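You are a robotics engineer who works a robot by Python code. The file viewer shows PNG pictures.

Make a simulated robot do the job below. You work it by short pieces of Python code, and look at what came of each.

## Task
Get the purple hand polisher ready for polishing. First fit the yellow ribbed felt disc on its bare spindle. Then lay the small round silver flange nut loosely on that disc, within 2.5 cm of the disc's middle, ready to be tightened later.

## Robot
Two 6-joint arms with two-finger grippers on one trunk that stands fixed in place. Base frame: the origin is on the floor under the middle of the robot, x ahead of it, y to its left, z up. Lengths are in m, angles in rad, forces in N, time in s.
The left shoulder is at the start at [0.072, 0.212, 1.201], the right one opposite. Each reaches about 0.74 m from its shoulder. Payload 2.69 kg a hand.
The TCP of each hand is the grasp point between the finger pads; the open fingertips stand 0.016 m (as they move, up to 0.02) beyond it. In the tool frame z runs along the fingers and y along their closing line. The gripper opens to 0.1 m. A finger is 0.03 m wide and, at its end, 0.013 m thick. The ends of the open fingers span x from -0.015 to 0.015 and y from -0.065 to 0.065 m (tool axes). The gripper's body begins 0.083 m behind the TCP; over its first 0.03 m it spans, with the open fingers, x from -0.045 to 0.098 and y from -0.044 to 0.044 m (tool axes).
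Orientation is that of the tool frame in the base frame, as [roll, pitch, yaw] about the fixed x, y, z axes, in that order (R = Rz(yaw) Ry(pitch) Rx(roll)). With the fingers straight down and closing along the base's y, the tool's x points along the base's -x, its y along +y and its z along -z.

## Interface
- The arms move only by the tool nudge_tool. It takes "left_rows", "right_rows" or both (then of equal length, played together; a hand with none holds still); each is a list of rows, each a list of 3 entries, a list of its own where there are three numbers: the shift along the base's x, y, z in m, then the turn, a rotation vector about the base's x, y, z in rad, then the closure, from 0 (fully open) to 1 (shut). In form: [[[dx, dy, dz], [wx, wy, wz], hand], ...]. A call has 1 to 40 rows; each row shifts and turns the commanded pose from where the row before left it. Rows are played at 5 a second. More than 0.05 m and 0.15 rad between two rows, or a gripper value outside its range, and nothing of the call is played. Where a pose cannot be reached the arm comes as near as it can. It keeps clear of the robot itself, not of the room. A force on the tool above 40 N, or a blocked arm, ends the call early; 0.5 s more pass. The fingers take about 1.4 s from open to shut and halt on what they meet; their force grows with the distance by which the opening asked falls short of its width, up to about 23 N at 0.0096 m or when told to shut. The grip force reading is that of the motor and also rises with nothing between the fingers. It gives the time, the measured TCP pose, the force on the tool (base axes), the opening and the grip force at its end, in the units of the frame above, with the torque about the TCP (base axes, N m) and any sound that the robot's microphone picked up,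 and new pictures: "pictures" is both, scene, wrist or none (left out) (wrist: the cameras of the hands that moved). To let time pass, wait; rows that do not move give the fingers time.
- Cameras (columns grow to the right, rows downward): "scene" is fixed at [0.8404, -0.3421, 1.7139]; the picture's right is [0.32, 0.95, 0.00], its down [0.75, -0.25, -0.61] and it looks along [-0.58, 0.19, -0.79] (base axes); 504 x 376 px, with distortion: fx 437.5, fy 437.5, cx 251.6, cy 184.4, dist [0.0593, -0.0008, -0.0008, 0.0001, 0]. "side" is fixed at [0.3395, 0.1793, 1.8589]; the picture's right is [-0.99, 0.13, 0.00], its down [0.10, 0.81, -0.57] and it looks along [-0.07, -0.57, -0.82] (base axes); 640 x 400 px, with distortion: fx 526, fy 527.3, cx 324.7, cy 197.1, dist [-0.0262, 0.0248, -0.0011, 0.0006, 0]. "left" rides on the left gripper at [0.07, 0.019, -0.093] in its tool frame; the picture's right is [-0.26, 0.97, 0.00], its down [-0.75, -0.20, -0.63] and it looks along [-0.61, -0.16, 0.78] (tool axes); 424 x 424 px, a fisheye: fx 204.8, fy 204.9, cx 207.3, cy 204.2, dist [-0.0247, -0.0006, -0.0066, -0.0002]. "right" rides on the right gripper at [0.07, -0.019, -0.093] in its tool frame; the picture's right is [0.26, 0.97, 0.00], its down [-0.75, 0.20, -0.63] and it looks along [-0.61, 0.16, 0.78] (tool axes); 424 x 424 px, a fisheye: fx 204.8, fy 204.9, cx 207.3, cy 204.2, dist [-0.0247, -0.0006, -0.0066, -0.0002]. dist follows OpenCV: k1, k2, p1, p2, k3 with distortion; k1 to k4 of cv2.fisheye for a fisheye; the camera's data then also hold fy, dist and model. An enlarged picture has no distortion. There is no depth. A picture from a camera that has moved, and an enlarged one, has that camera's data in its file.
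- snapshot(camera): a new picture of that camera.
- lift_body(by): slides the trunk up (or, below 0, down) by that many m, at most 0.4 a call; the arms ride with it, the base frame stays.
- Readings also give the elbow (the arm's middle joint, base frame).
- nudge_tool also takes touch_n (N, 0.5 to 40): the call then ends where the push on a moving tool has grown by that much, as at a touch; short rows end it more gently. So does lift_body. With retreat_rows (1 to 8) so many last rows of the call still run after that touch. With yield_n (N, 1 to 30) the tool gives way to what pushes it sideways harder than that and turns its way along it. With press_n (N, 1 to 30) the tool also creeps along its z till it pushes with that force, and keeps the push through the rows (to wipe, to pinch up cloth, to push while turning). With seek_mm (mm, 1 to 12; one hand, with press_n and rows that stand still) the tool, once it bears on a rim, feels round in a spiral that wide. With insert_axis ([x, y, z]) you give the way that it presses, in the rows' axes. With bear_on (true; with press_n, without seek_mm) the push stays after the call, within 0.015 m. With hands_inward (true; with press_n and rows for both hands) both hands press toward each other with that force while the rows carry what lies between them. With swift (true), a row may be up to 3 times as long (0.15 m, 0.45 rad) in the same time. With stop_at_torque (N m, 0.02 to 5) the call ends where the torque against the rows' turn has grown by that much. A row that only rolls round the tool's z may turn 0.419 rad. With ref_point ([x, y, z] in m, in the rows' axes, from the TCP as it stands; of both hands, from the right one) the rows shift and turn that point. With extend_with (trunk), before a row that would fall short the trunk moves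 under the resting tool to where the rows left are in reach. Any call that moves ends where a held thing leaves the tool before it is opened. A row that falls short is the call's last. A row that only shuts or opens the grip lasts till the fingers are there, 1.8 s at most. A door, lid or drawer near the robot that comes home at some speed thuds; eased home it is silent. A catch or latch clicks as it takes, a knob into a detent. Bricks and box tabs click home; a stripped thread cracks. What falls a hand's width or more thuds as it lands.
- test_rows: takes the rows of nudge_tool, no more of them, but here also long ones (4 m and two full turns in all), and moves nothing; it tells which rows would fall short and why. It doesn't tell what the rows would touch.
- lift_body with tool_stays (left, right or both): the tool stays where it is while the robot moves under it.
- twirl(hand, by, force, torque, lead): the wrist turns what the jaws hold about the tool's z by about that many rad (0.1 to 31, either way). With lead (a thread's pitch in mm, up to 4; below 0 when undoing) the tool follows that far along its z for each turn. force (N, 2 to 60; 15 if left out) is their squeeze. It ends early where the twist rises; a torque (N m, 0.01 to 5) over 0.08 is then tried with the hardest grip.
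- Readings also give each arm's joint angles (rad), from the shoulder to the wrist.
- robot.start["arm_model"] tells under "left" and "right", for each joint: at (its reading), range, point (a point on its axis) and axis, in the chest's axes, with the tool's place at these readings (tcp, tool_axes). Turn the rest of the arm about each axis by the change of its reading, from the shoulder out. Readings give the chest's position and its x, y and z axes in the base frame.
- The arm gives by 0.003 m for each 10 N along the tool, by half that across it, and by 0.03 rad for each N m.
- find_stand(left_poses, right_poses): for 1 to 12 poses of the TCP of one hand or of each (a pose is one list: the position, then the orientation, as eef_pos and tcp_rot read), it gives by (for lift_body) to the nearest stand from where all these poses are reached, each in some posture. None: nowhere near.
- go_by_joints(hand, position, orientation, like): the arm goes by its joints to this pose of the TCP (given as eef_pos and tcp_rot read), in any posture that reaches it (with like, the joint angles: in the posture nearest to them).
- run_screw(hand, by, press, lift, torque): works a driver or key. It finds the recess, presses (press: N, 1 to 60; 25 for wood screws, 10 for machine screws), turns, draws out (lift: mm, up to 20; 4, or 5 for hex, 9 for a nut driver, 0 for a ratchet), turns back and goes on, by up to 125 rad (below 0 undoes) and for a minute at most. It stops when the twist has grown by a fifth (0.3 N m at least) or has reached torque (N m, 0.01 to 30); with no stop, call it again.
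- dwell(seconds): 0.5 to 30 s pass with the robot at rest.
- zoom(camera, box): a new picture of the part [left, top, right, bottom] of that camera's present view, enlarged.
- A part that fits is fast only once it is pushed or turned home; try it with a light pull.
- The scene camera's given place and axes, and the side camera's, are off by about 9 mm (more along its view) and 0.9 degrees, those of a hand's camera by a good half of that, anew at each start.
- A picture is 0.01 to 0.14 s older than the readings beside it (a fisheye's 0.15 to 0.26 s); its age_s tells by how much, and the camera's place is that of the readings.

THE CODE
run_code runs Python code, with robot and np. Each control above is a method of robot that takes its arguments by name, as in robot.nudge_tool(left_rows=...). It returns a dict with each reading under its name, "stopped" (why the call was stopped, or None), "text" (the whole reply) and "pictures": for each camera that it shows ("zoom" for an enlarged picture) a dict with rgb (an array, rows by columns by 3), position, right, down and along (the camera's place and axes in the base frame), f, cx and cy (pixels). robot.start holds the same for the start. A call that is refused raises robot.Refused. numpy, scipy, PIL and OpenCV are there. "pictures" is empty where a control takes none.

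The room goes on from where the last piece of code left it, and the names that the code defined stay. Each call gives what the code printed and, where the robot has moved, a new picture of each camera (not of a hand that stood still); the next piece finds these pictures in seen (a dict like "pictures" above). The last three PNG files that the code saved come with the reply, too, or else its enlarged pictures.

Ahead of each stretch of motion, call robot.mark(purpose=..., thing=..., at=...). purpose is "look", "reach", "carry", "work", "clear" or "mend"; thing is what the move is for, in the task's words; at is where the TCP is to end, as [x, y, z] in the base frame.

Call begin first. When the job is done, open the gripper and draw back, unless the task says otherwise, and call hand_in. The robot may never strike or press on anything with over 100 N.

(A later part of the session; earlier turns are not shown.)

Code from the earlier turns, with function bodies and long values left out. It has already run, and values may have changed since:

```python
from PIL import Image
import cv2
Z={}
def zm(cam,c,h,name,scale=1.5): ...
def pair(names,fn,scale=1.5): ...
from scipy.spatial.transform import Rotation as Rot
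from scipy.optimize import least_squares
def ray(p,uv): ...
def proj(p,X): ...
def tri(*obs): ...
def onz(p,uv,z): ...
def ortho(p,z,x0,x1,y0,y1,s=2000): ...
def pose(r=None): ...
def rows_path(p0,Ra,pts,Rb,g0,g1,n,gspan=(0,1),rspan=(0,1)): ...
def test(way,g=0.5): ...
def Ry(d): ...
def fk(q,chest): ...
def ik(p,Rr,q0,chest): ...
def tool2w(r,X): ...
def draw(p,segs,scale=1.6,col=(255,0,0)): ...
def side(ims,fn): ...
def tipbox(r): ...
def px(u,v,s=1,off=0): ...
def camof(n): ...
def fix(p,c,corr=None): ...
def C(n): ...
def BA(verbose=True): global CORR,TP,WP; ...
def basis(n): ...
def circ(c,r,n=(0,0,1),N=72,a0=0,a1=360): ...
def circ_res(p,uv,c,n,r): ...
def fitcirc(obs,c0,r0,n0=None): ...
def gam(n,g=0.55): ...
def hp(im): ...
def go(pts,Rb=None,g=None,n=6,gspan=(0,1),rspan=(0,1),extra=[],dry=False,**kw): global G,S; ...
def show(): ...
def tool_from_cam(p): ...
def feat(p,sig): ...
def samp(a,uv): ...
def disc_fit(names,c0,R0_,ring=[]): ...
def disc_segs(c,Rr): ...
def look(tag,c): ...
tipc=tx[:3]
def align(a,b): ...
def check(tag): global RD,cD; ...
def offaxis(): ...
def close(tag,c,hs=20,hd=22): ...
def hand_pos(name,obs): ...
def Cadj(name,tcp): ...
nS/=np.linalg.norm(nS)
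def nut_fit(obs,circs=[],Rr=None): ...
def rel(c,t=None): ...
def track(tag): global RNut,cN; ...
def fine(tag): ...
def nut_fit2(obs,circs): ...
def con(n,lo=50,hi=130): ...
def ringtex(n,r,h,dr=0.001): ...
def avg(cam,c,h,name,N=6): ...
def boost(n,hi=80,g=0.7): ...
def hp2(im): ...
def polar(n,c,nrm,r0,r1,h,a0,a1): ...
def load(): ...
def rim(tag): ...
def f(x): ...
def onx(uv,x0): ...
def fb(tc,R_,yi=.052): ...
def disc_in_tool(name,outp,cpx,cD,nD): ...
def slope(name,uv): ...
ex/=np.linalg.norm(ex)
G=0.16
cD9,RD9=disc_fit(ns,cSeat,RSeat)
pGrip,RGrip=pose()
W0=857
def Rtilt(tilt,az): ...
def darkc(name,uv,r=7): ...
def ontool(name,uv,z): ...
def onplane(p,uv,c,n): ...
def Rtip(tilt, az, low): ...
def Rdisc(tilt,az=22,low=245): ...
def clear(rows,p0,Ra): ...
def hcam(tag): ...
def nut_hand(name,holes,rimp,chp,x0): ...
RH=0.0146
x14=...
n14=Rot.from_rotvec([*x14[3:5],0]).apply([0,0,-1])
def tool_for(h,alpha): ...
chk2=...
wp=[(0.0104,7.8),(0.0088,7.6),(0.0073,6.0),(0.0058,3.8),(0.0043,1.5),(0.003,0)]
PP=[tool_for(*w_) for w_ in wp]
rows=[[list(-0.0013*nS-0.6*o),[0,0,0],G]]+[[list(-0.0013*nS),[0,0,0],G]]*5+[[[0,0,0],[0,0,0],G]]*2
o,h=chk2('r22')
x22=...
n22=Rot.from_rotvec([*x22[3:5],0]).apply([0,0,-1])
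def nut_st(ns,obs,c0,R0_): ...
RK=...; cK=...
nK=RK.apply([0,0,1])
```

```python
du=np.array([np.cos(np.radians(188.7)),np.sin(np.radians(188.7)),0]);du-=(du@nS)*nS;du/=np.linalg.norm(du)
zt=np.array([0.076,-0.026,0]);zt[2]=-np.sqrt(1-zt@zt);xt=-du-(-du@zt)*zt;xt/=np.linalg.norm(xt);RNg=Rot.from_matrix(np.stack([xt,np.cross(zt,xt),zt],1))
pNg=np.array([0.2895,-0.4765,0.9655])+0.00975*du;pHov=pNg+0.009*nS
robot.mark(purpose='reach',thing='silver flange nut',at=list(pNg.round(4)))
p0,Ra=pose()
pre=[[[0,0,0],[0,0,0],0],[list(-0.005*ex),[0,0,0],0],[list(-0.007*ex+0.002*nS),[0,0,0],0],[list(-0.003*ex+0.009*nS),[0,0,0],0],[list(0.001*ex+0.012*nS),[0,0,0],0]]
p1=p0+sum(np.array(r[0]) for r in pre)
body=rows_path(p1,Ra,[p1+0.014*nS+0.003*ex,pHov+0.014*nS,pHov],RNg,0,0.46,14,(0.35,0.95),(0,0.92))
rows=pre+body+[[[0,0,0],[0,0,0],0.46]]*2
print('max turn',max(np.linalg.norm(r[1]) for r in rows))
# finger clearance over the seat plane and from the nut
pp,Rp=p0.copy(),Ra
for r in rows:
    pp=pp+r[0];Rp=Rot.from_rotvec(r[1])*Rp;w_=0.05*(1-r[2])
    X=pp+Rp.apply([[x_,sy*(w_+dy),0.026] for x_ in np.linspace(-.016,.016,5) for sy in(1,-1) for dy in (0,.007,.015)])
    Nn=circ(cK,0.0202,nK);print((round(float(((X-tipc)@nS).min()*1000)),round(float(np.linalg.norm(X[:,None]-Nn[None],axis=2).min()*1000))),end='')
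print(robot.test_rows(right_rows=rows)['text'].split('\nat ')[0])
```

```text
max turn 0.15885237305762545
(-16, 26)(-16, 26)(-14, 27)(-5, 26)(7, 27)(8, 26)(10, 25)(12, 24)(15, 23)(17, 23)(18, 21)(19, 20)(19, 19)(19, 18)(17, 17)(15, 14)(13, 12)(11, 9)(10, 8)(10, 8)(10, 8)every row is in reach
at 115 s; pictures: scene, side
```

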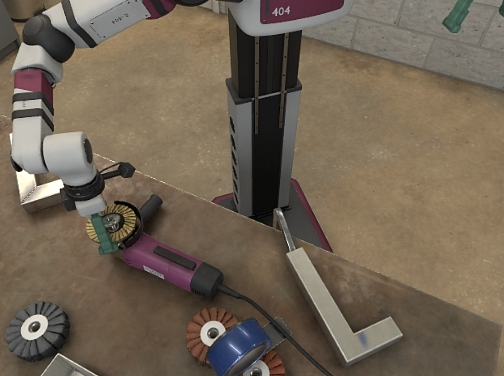

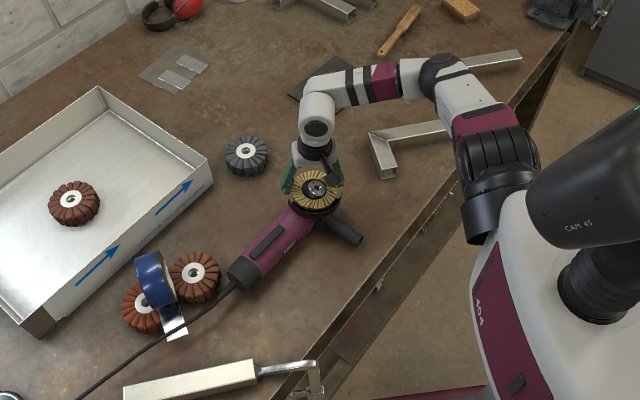

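```python
robot.mark(purpose='clear',thing='yellow felt disc',at=list(p1.round(4)))
S=robot.nudge_tool(right_rows=[[[0,0,0],[0,0,0],0]]*3,pictures='none');G=0;print(S['right_finger_force'],S['right_width'],S['right_wrist_force'])
if S['right_finger_force']<1.5:
    robot.mark(purpose='reach',thing='silver flange nut',at=list(pNg.round(4)))
    p0,Ra=pose();pre=pre[1:];p1=p0+sum(np.array(r[0]) for r in pre)
    rows=pre+rows_path(p1,Ra,[p1+0.014*nS+0.003*ex,pHov+0.014*nS,pHov],RNg,0,0.46,16,(0.35,0.95),(0,0.92))+[[[0,0,0],[0,0,0],0.46]]*2
    S=robot.nudge_tool(right_rows=rows,pictures='both');G=0.46;show()
    ns=close('r23',tipc,30,32)
    cD,RD=disc_fit(ns,cD9,RD9);print('seat diff',(cD-cD9).round(4),np.degrees((RD*RD9.inv()).as_rotvec()).round(2))
    side([draw(gam(k,.7),[circ(cK,0.019,nK)],1.7) for k in ns],'r23.png')
    p=zm('right',(212,168),130,'r_r23');Image.fromarray((255*(p['rgb']/255.)**.7).astype(np.uint8)).resize((1272,1272),Image.BICUBIC).save('h_r23.png')
```

```text
0.5 0.1 [-0.6, -2.9, -0.2]
stopped: None t 121.6
{'eef_pos': [0.2798, -0.4793, 0.9737], 'tcp_rot': [3.111, -0.076, 0.151], 'wrist_force': [0.4, 0.5, -0.1], 'mean force': [0.18, 0.01, 0.17], 'torque': [-0.01, 0.01, 0.02], 'width': 0.0536, 'finger_force': 0.0, 'joint angles': [-0.351, 1.358, 0.0, 1.628, -1.803, 1.168, -0.192], 'elbow': [0.0423, -0.4944, 1.2595]} [-0.0011, -0.0003, 1.3199]
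right joints allow a turn about the tool's z of: [3.142, -2.793]
corr [(17554, np.float64(0.91)), (16342, np.float64(0.88))] hub [ 0.291  -0.4767  0.9258] normal [-0.0787  0.0271  0.9965] spin 0.056
seat diff [ 0.     -0.0001  0.0004] [-0.28  0.43 -0.1 ]
at 122 s; pictures: scene, right, side, r23.png, h_r23.png
```

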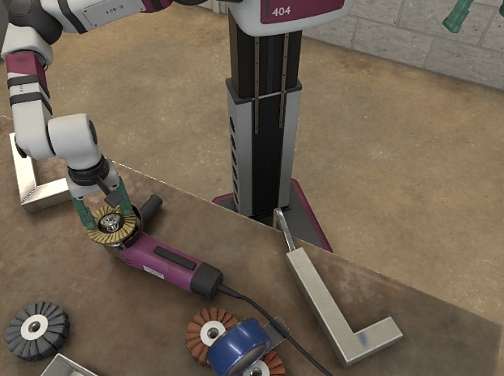

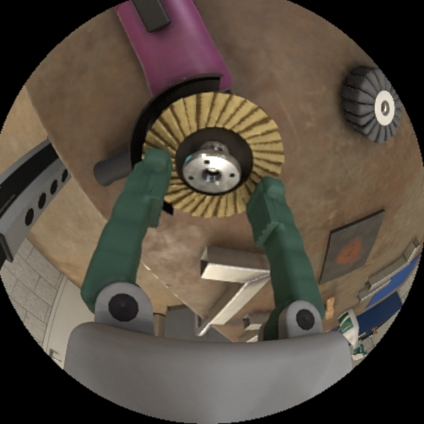

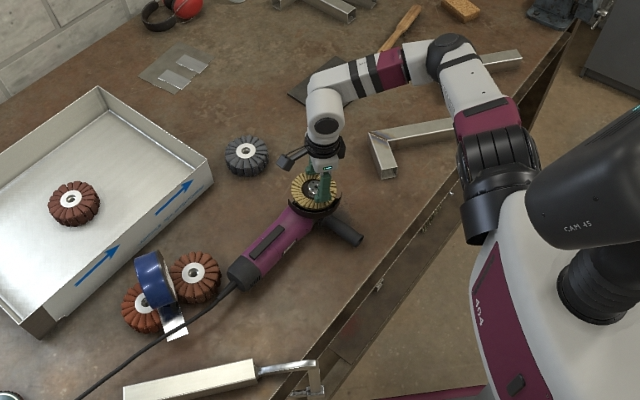

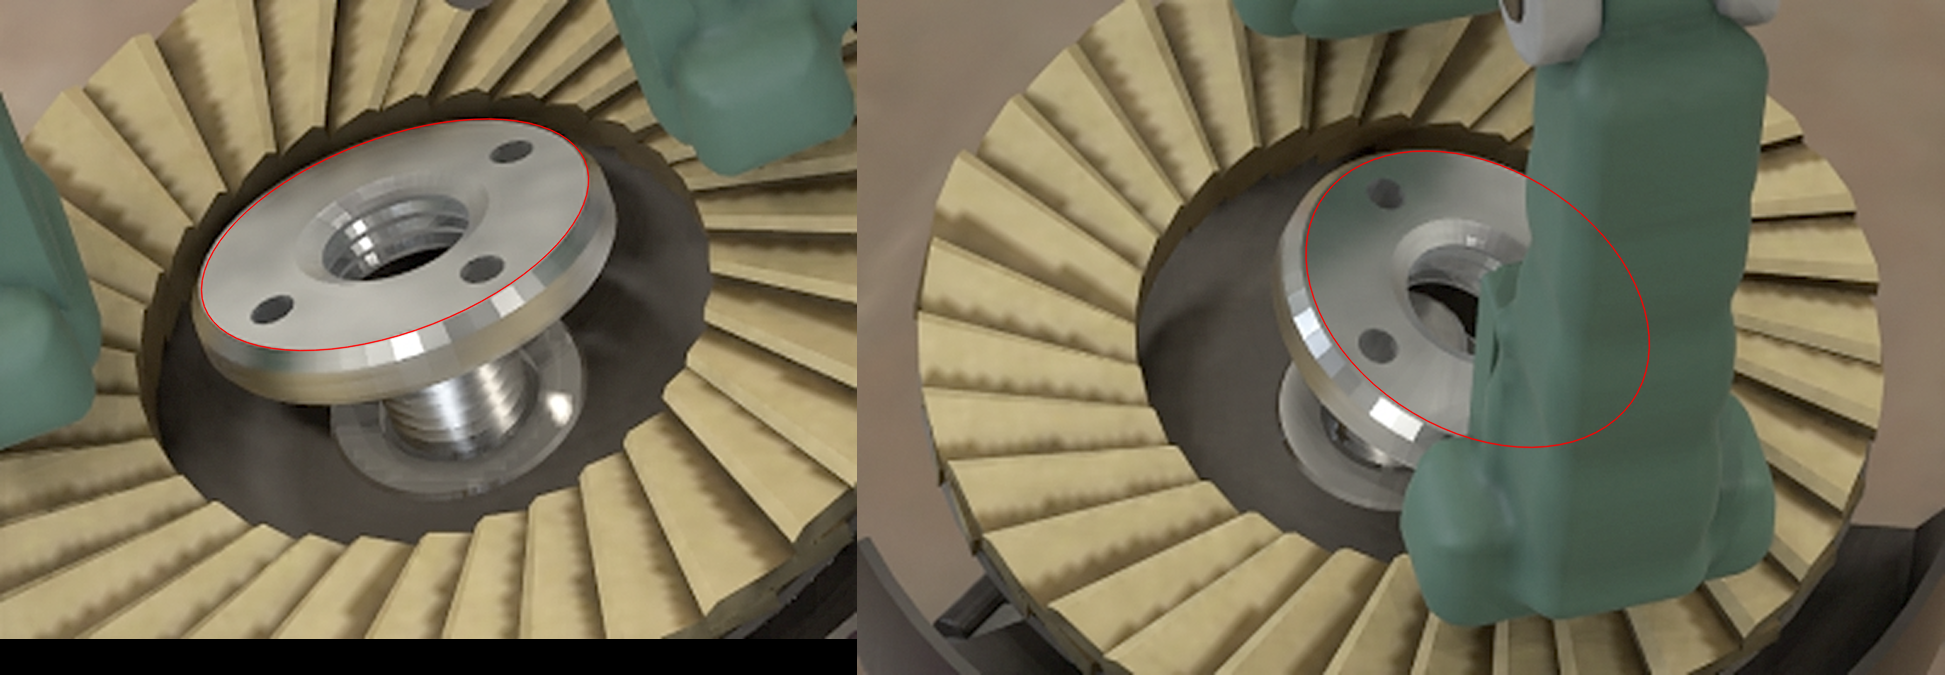

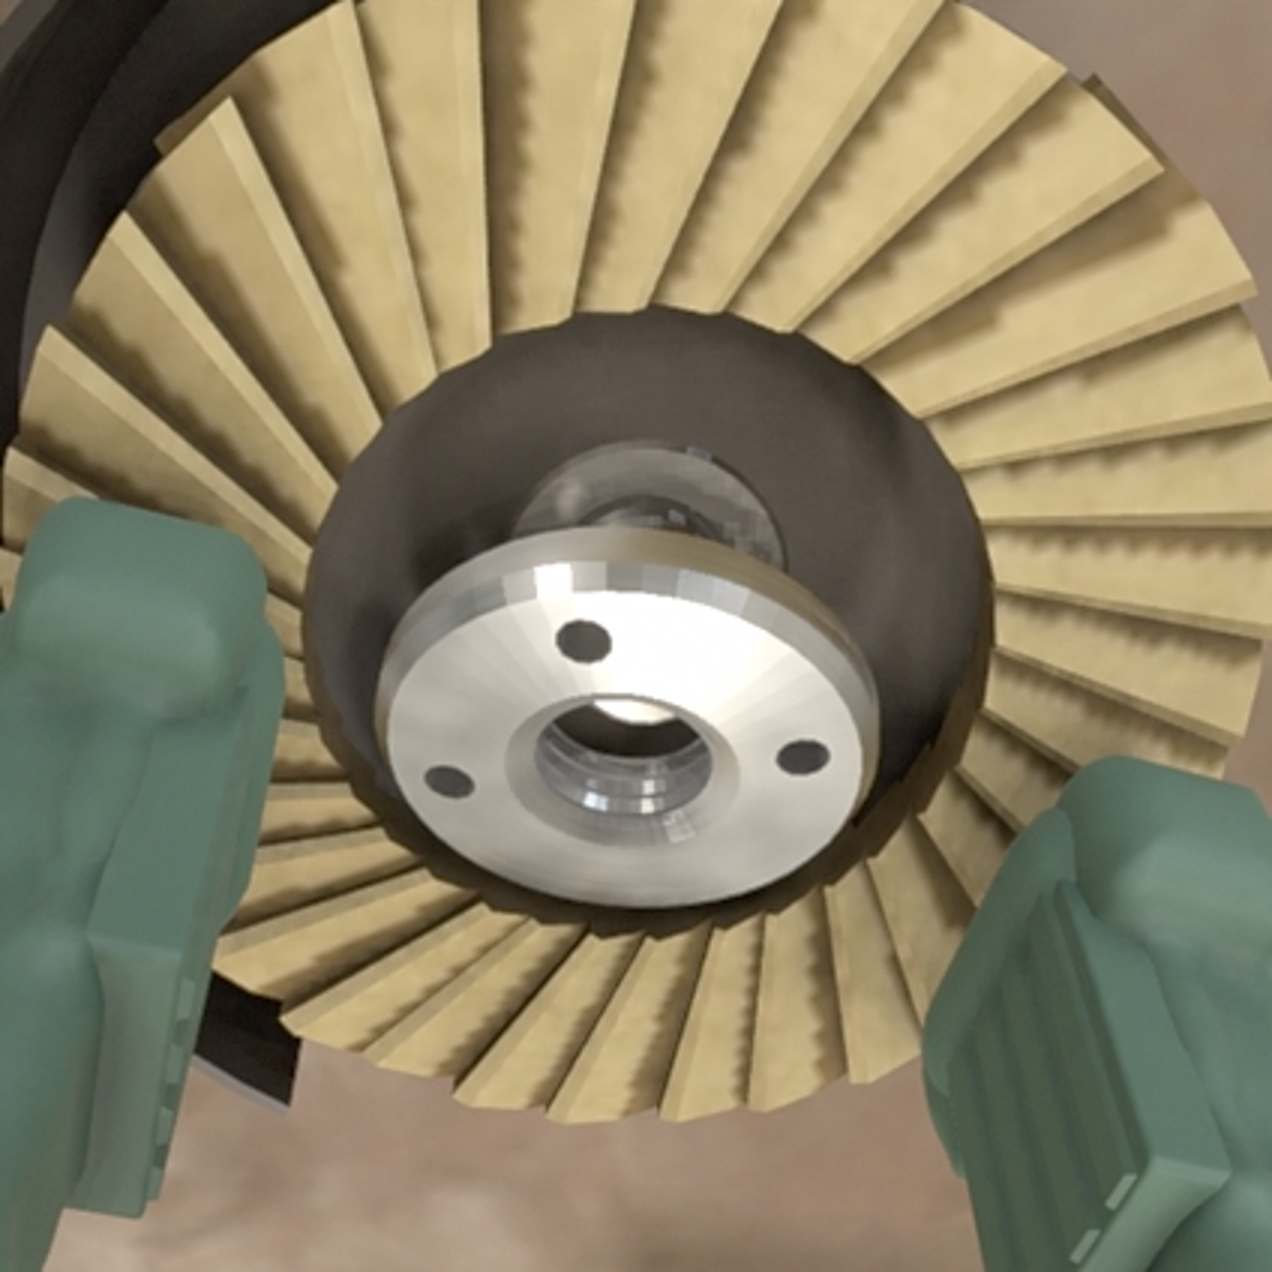

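```python
x23=nut_hand('r_r23',[(450,782),(583,641),(802,757)],[(388,740),(430,655),(520,602),(620,590),(740,615),(830,680),(862,760),(830,840),(750,892),(640,908),(520,888),(425,825)],[(505,765),(540,712),(620,692),(700,712),(740,770),(710,825),(630,846),(540,822)],[.002,0,.027,0,.3,-2.0])
print('normal in tool',Rot.from_rotvec([*x23[3:5],0]).apply([0,0,-1]))
def lipy(name,uv,sg,zc=0.0165,rho=.004):
    pc=C(name);t_,R_=tool_from_cam(Z[name]);o_,d=ray(pc,px(*uv,3));o_=R_.inv().apply(o_-t_);d=R_.inv().apply(d);X=o_+d*(zc-o_[2])/d[2];m=d[1]/d[2]
    return round(X[0]*1000,1),round((X[1]+sg*rho*(np.hypot(1,m)-1))*1000,1)
for zc in (0.0165,0.019):print(zc,[lipy('r_r23',u,-1,zc) for u in [(283,670),(268,770),(250,880)]],[lipy('r_r23',u,1,zc) for u in [(1020,840),(975,920),(930,1015)]])
```

```text
r_r23 [ 0.0015 -0.0011  0.0313  0.0077  0.3216 -2.036 ] rms mm 0.24
normal in tool [-0.3161  0.0076 -0.9487]
0.0165 [(np.float64(11.6), np.float64(-28.5)), (np.float64(3.4), np.float64(-28.3)), (np.float64(-6.4), np.float64(-28.1))] [(np.float64(12.0), np.float64(26.4)), (np.float64(4.4), np.float64(26.1)), (np.float64(-5.2), np.float64(26.4))]
0.019 [(np.float64(10.2), np.float64(-28.6)), (np.float64(1.8), np.float64(-28.4)), (np.float64(-8.2), np.float64(-28.2))] [(np.float64(10.6), np.float64(27.5)), (np.float64(2.8), np.float64(27.2)), (np.float64(-7.0), np.float64(27.5))]
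at 122 s; pictures: none, as the robot has not moved
```

```python
rows=[[list(-0.003*nS+0.001*du),[0,0,0],0.50],[list(-0.003*nS+0.0008*du),[0,0,0],0.54]]+[[list(-0.0013*nS),[0,0,0],0.54]]*6
S=robot.nudge_tool(right_rows=rows,touch_n=3,pictures='none');G=0.54;show();load()
ns=close('r24',tipc,30,32)
side([draw(gam(k,.7),[circ(cK,0.019,nK)],1.7) for k in ns],'r24.png')
p=zm('right',(212,172),130,'r_r24');Image.fromarray((255*(p['rgb']/255.)**.7).astype(np.uint8)).resize((1272,1272),Image.BICUBIC).save('h_r24.png')
```

```text
stopped: stopped in row 6 (right hand): the force on the tool changed by as much as was asked; the commanded pose now lies on the row's line, as far along as the tool got t 123.3
{'eef_pos': [0.2792, -0.4774, 0.9663], 'tcp_rot': [3.104, -0.075, 0.152], 'wrist_force': [-1.2, 0.0, 0.0], 'torque': [-0.02, -0.02, -0.02], 'width': 0.0459, 'finger_force': 0.1, 'joint angles': [-0.337, 1.319, 0.0, 1.62, -1.843, 1.182, -0.197], 'elbow': [0.0399, -0.4891, 1.2497]} [-0.0013, -0.0004, 1.3199]
right joints allow a turn about the tool's z of: [3.142, -2.793]
stopped in row 6 (right hand): the force on the tool changed by as much as was asked; the commanded pose now lies on the row's line, as far along as the tool got
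F [-1.2  0.   0.3] centre of pressure mm [164.2 -66.1] Tz -0.019
at 123 s; pictures: scene, right, side, r24.png, h_r24.png
```

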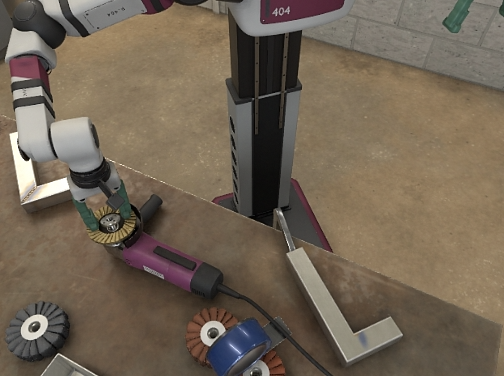

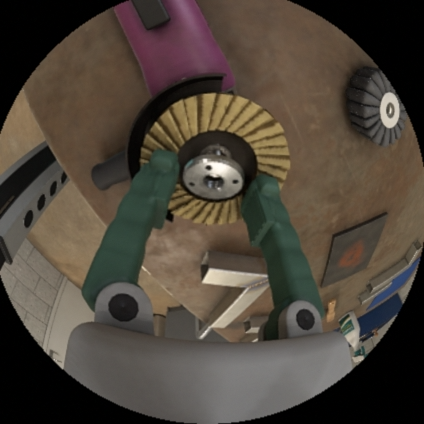

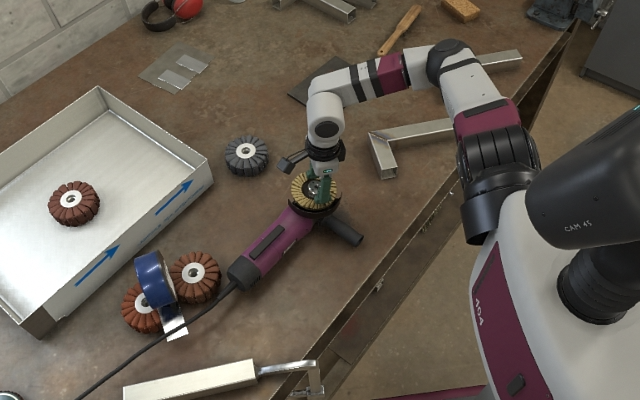

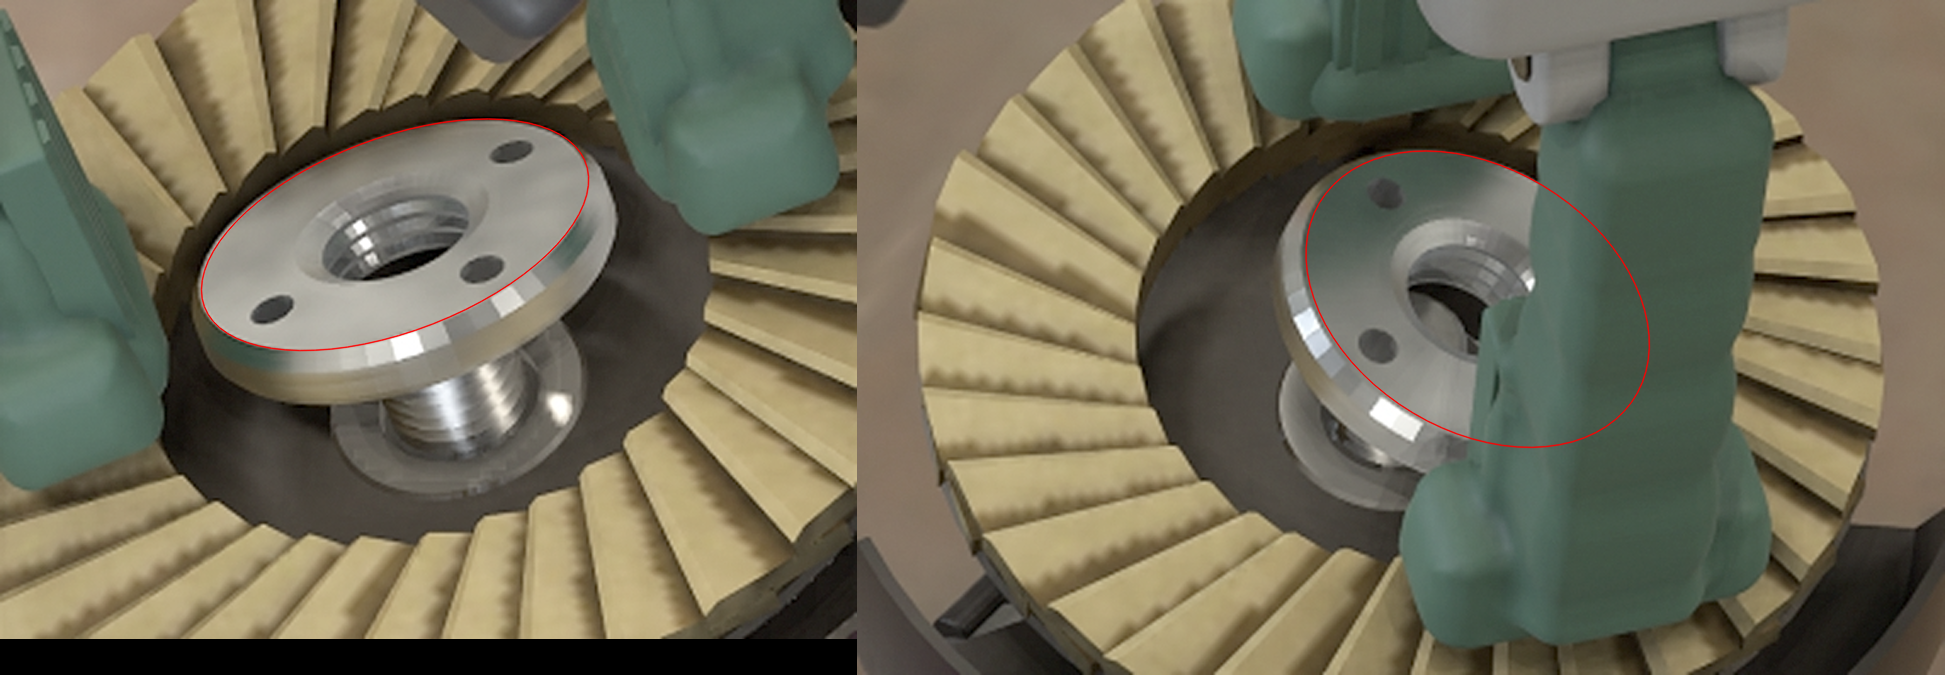

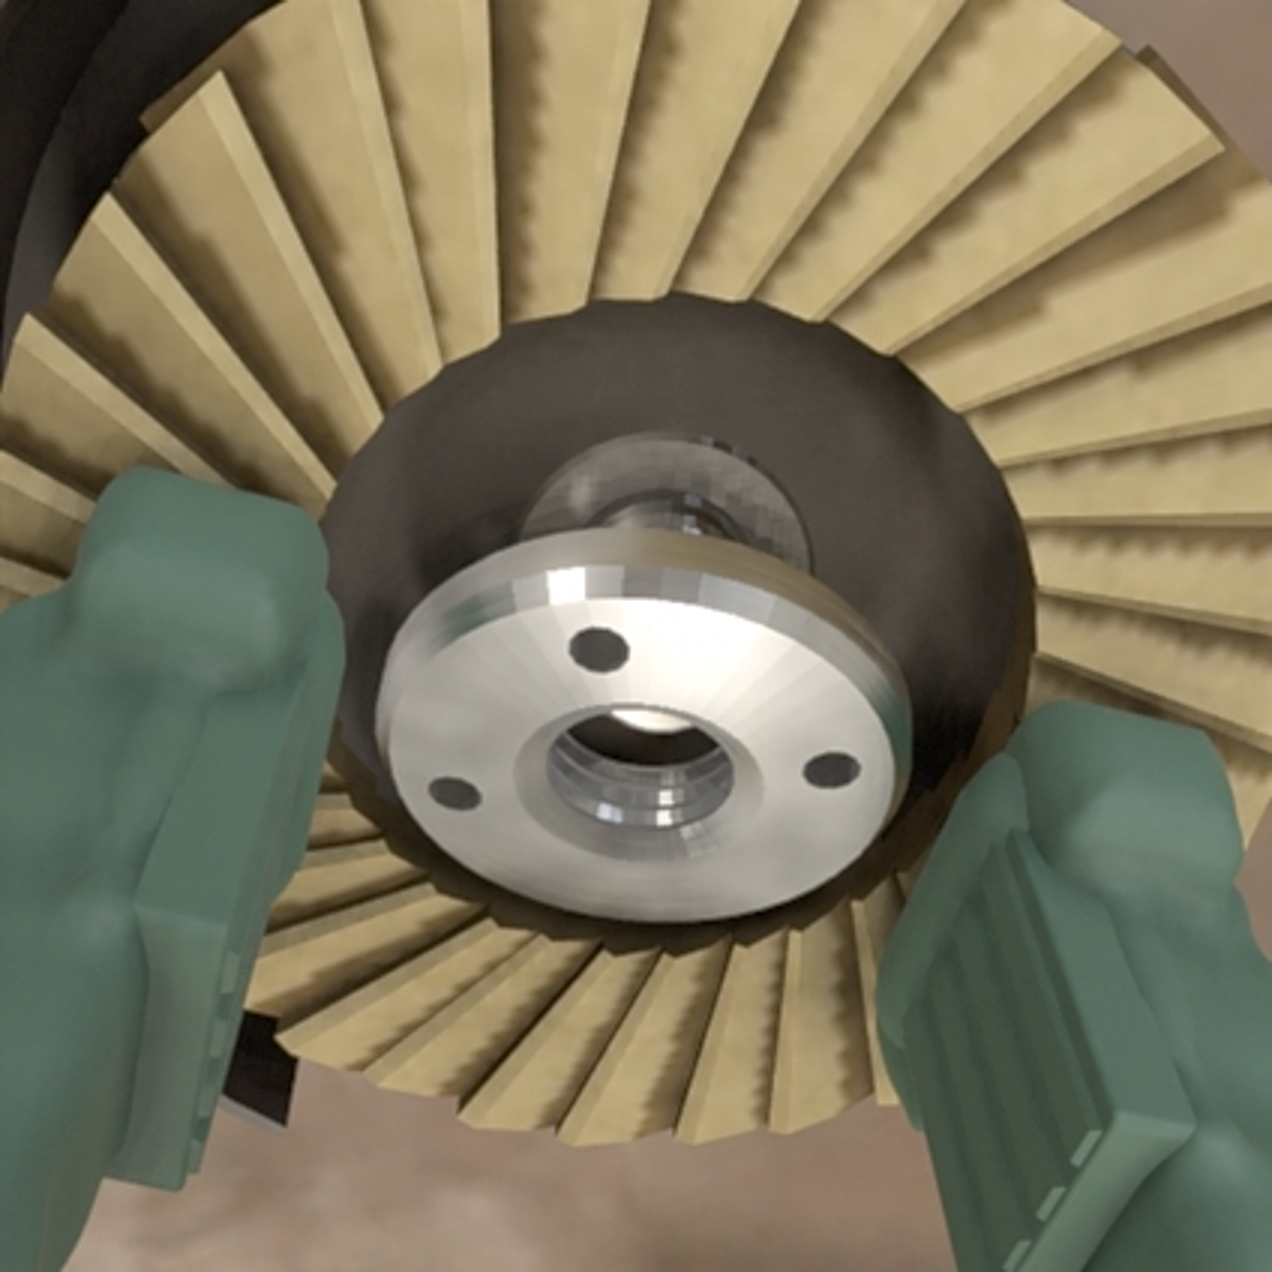

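```python
rows=[[[0,0,0],[0,0,0],0.54]]*3+[[[0,0,0],[0,0,0],g_] for g_ in (0.59,0.63,0.66,0.66,0.66)]
S=robot.nudge_tool(right_rows=rows,press_n=2,pictures='none');G=0.66;show();load()
ns=close('r25',tipc,30,32)
side([draw(gam(k,.7),[circ(cK,0.019,nK)],1.7) for k in ns],'r25.png')
p=zm('right',(212,172),130,'r_r25');Image.fromarray((255*(p['rgb']/255.)**.7).astype(np.uint8)).resize((1272,1272),Image.BICUBIC).save('h_r25.png')
```

```text
stopped: None t 125.7
{'eef_pos': [0.2773, -0.4774, 0.9655], 'tcp_rot': [3.108, -0.075, 0.153], 'wrist_force': [0.0, 1.7, 2.2], 'mean force': [0.07, -0.01, 2.0], 'torque': [0.04, -0.02, -0.03], 'width': 0.0365, 'finger_force': 3.8, 'joint angles': [-0.342, 1.323, 0.0, 1.618, -1.834, 1.175, -0.202], 'elbow': [0.0381, -0.4918, 1.2487]} [-0.0004, 0.0005, 1.3198]
right joints allow a turn about the tool's z of: [3.142, -2.793]
F [0.  1.7 2.5] centre of pressure mm [ 5.9 -0.4] Tz -0.034
at 126 s; pictures: scene, right, side, r25.png, h_r25.png
```

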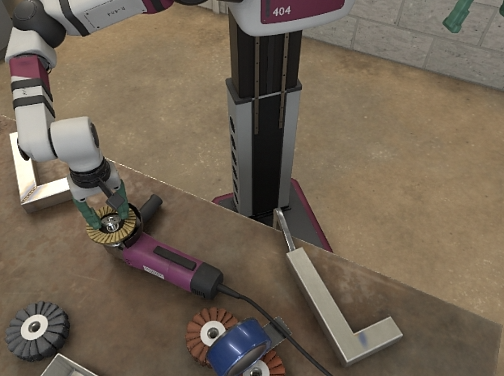

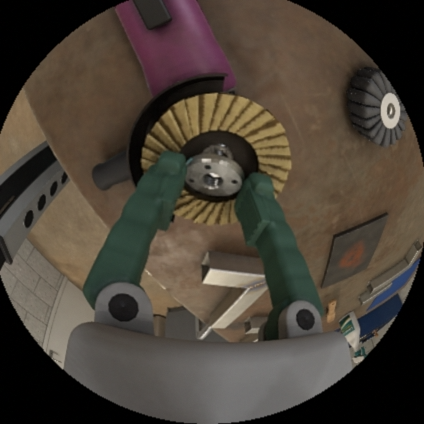

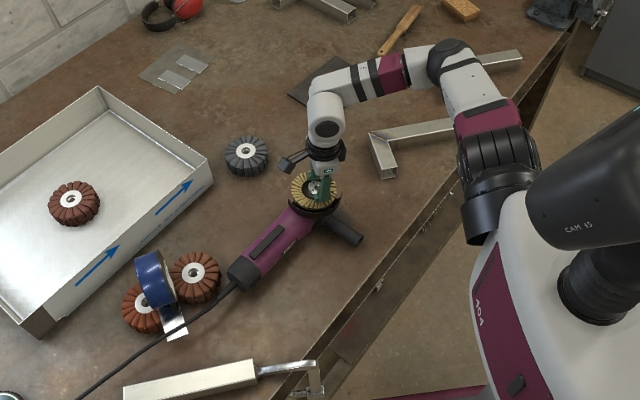

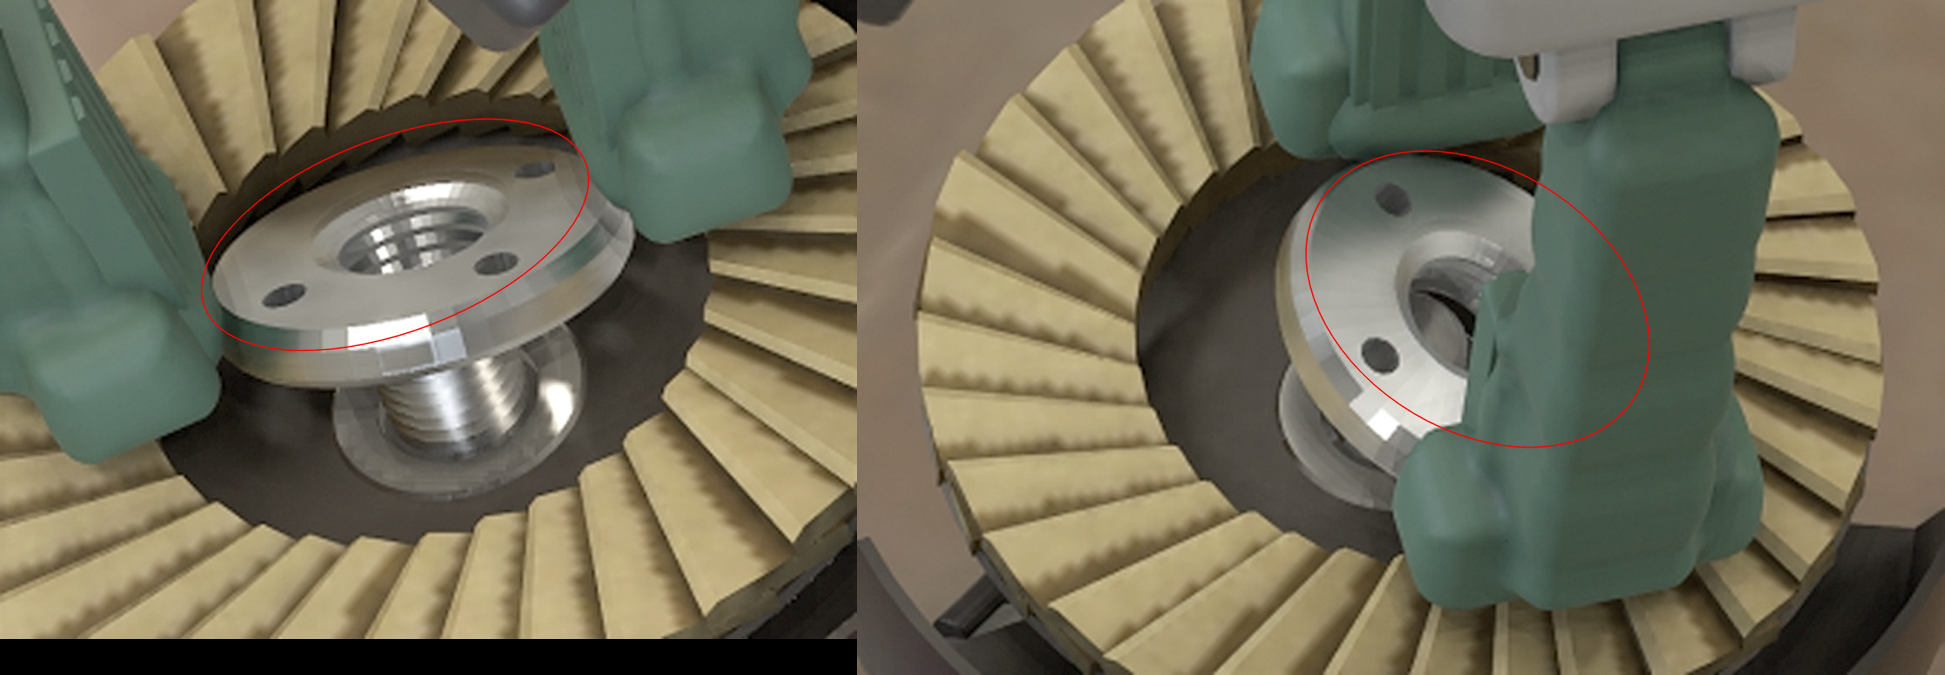

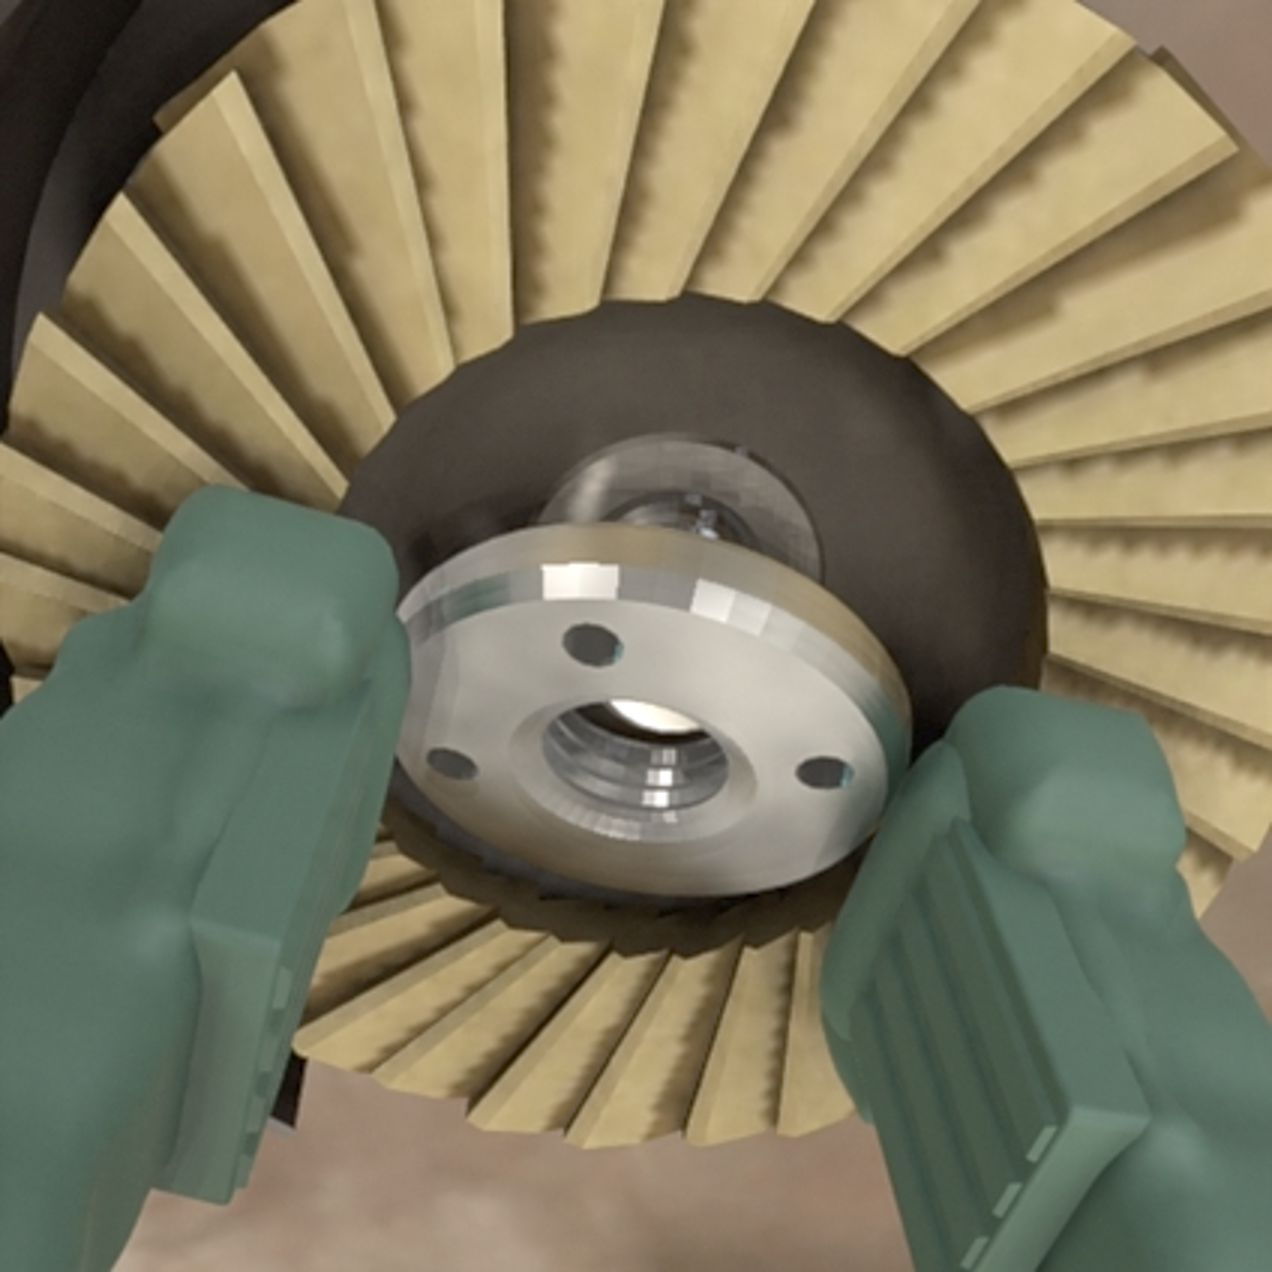

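```python
x25=nut_hand('r_r25',[(452,763),(593,644),(825,773)],[(430,660),(520,608),(620,600),(740,632),(840,700),(887,780),(860,845),(780,888),(690,895),(580,876),(480,830)],[(510,748),(545,710),(620,698),(705,725),(755,785),(730,830),(660,843),(560,815)],[.002,0,.025,0,.45,-2.0])
print('normal in tool',Rot.from_rotvec([*x25[3:5],0]).apply([0,0,-1]))
cK2,RK2=nut_st(None,[('s_r25',0,{0:(284,295),1:(496,263),2:(535,170)},[(213,280),(240,235),(320,185),(420,153),(500,145),(586,195),(560,245),(500,283),(400,318),(300,330),(235,315)]),('d_r25',W0,{0:(1394,199),1:(1380,355)},[(1311,280),(1325,205),(1370,162),(1420,156),(1500,185),(1330,345),(1370,390)])],cK,RK)
nK2=RK2.apply([0,0,1])
ns=close('r25b',cK2,18,22)
side([draw(gam(k,.7),[],1.7) for k in ns],'r25b.png')
p=zm('right',(186,176),40,'r_r25a');q=zm('right',(240,188),40,'r_r25b')
side([cv2.resize((255*(i['rgb']/255.)**.7).astype(np.uint8),None,fx=2,fy=2,interpolation=cv2.INTER_CUBIC) for i in (p,q)],'h_r25ab.png')
```

```text
r_r25 [ 0.0019 -0.0003  0.0249 -0.0901  0.4481 -2.0291] rms mm 0.51
normal in tool [-0.4326 -0.087  -0.8974]
rms 0.54 top centre [ 0.2824 -0.4763  0.9427] over tip 4.9 off axis [-7.2  0.2 -0.6] tilt vs spindle 25.8 low az 180.0 tilt vs level 30.6
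at 126 s; pictures: r25b.png, h_r25ab.png
```

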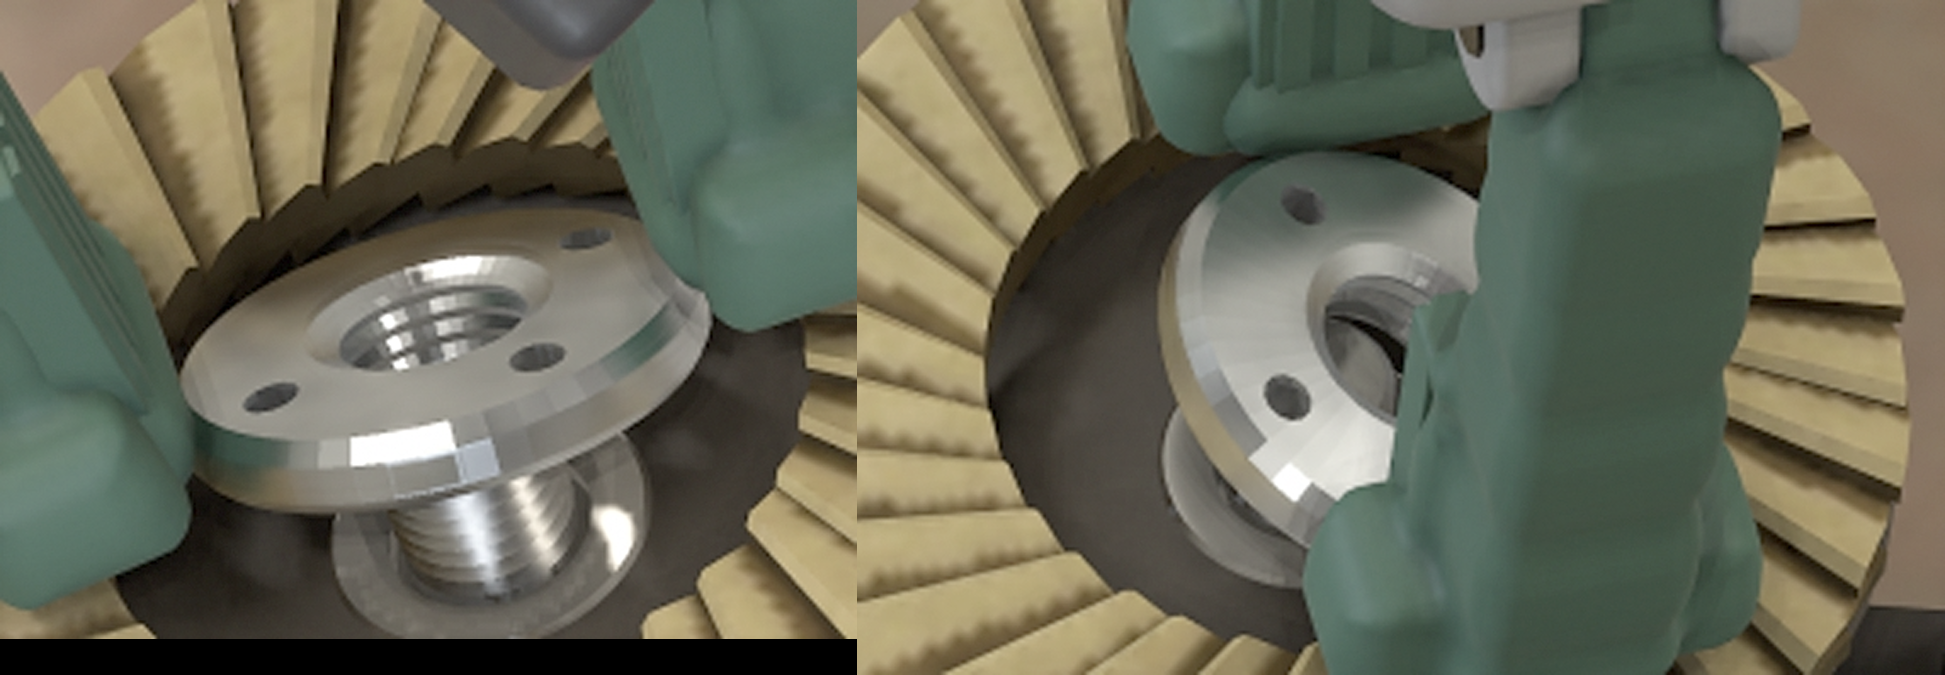

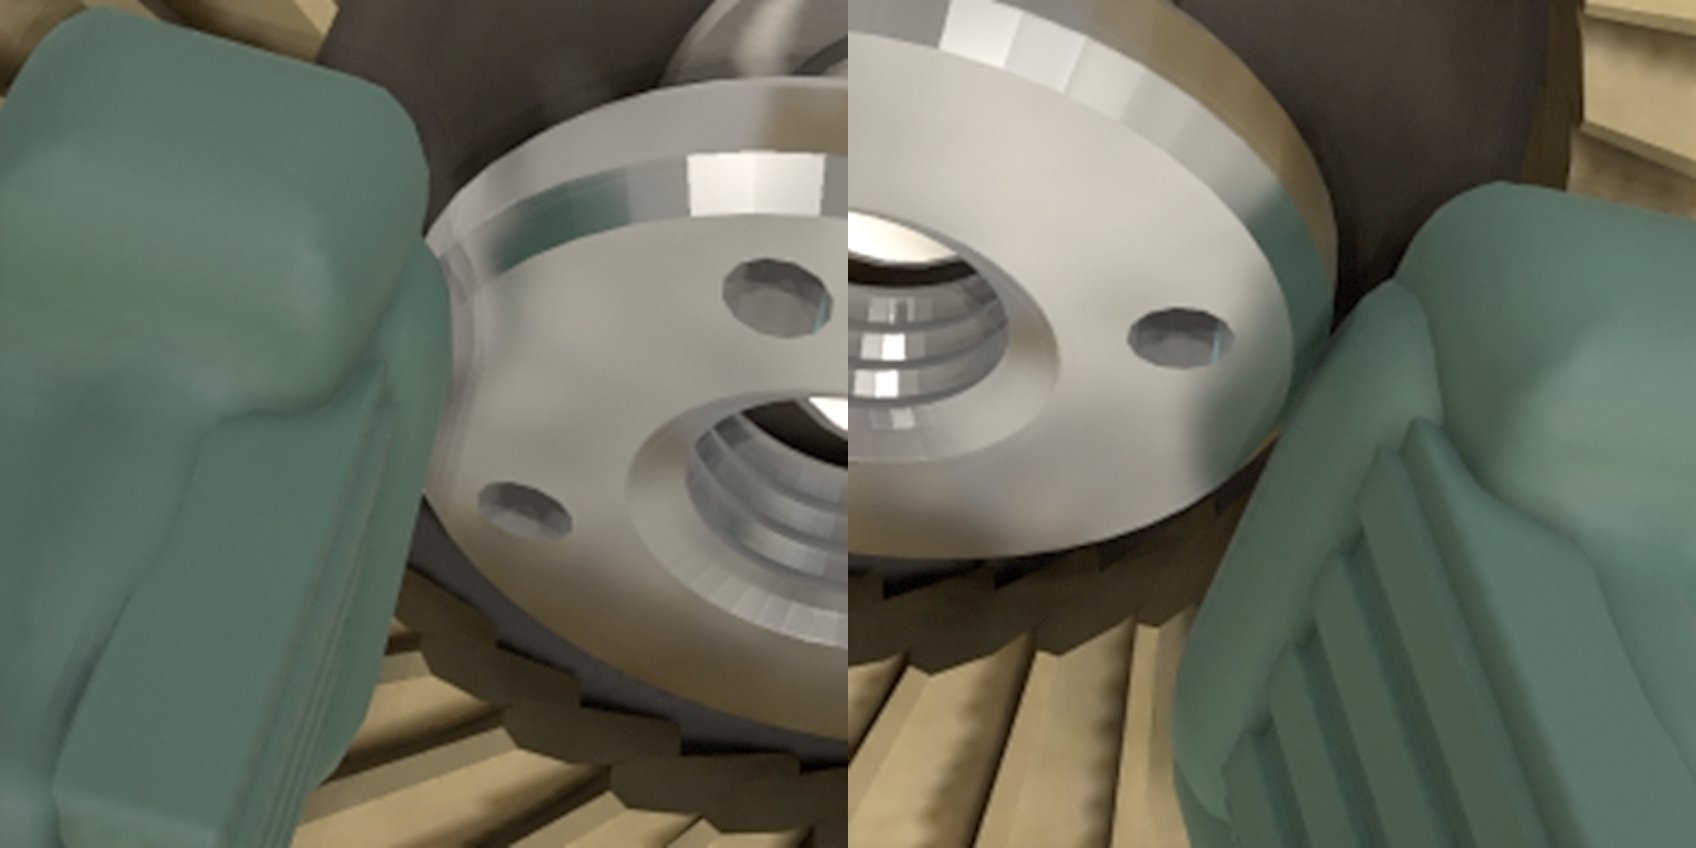

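```python
robot.mark(purpose='carry',thing='silver flange nut',at=[0.277,-0.478,0.972])
rows=[[[0,0,0],[0,0,0],0.695]]*2+[[list(0.001*nS),[0,0,0],0.695],[list(0.0017*nS),[0,0,0],0.695],[list(0.0018*nS),[0,0,0],0.695]]+[[[0,0,0],[0,0,0],0.695]]*2
S=robot.nudge_tool(right_rows=rows,pictures='none');G=0.695;show()
ns=close('r26',tipc,30,32)
side([draw(gam(k,.7),[circ(cK2,0.019,nK2)],1.7) for k in ns],'r26.png')
p=zm('right',(212,172),130,'r_r26');Image.fromarray((255*(p['rgb']/255.)**.7).astype(np.uint8)).resize((1272,1272),Image.BICUBIC).save('h_r26.png')
```

```text
stopped: stopped in row 6 (right hand): the held thing left the tool; the commanded pose is now the measured one t 127.7
{'eef_pos': [0.278, -0.4776, 0.9666], 'tcp_rot': [3.108, -0.075, 0.153], 'wrist_force': [-0.1, -1.0, 0.3], 'torque': [-0.02, -0.03, -0.03], 'width': 0.0311, 'finger_force': 0.2, 'joint angles': [-0.34, 1.326, 0.0, 1.618, -1.831, 1.178, -0.201], 'elbow': [0.0396, -0.4917, 1.2515]} [0.0011, -0.0015, 1.3199]
right joints allow a turn about the tool's z of: [3.142, -2.793]
stopped in row 6 (right hand): the held thing left the tool; the commanded pose is now the measured one
at 128 s; pictures: scene, right, side, r26.png, h_r26.png
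```

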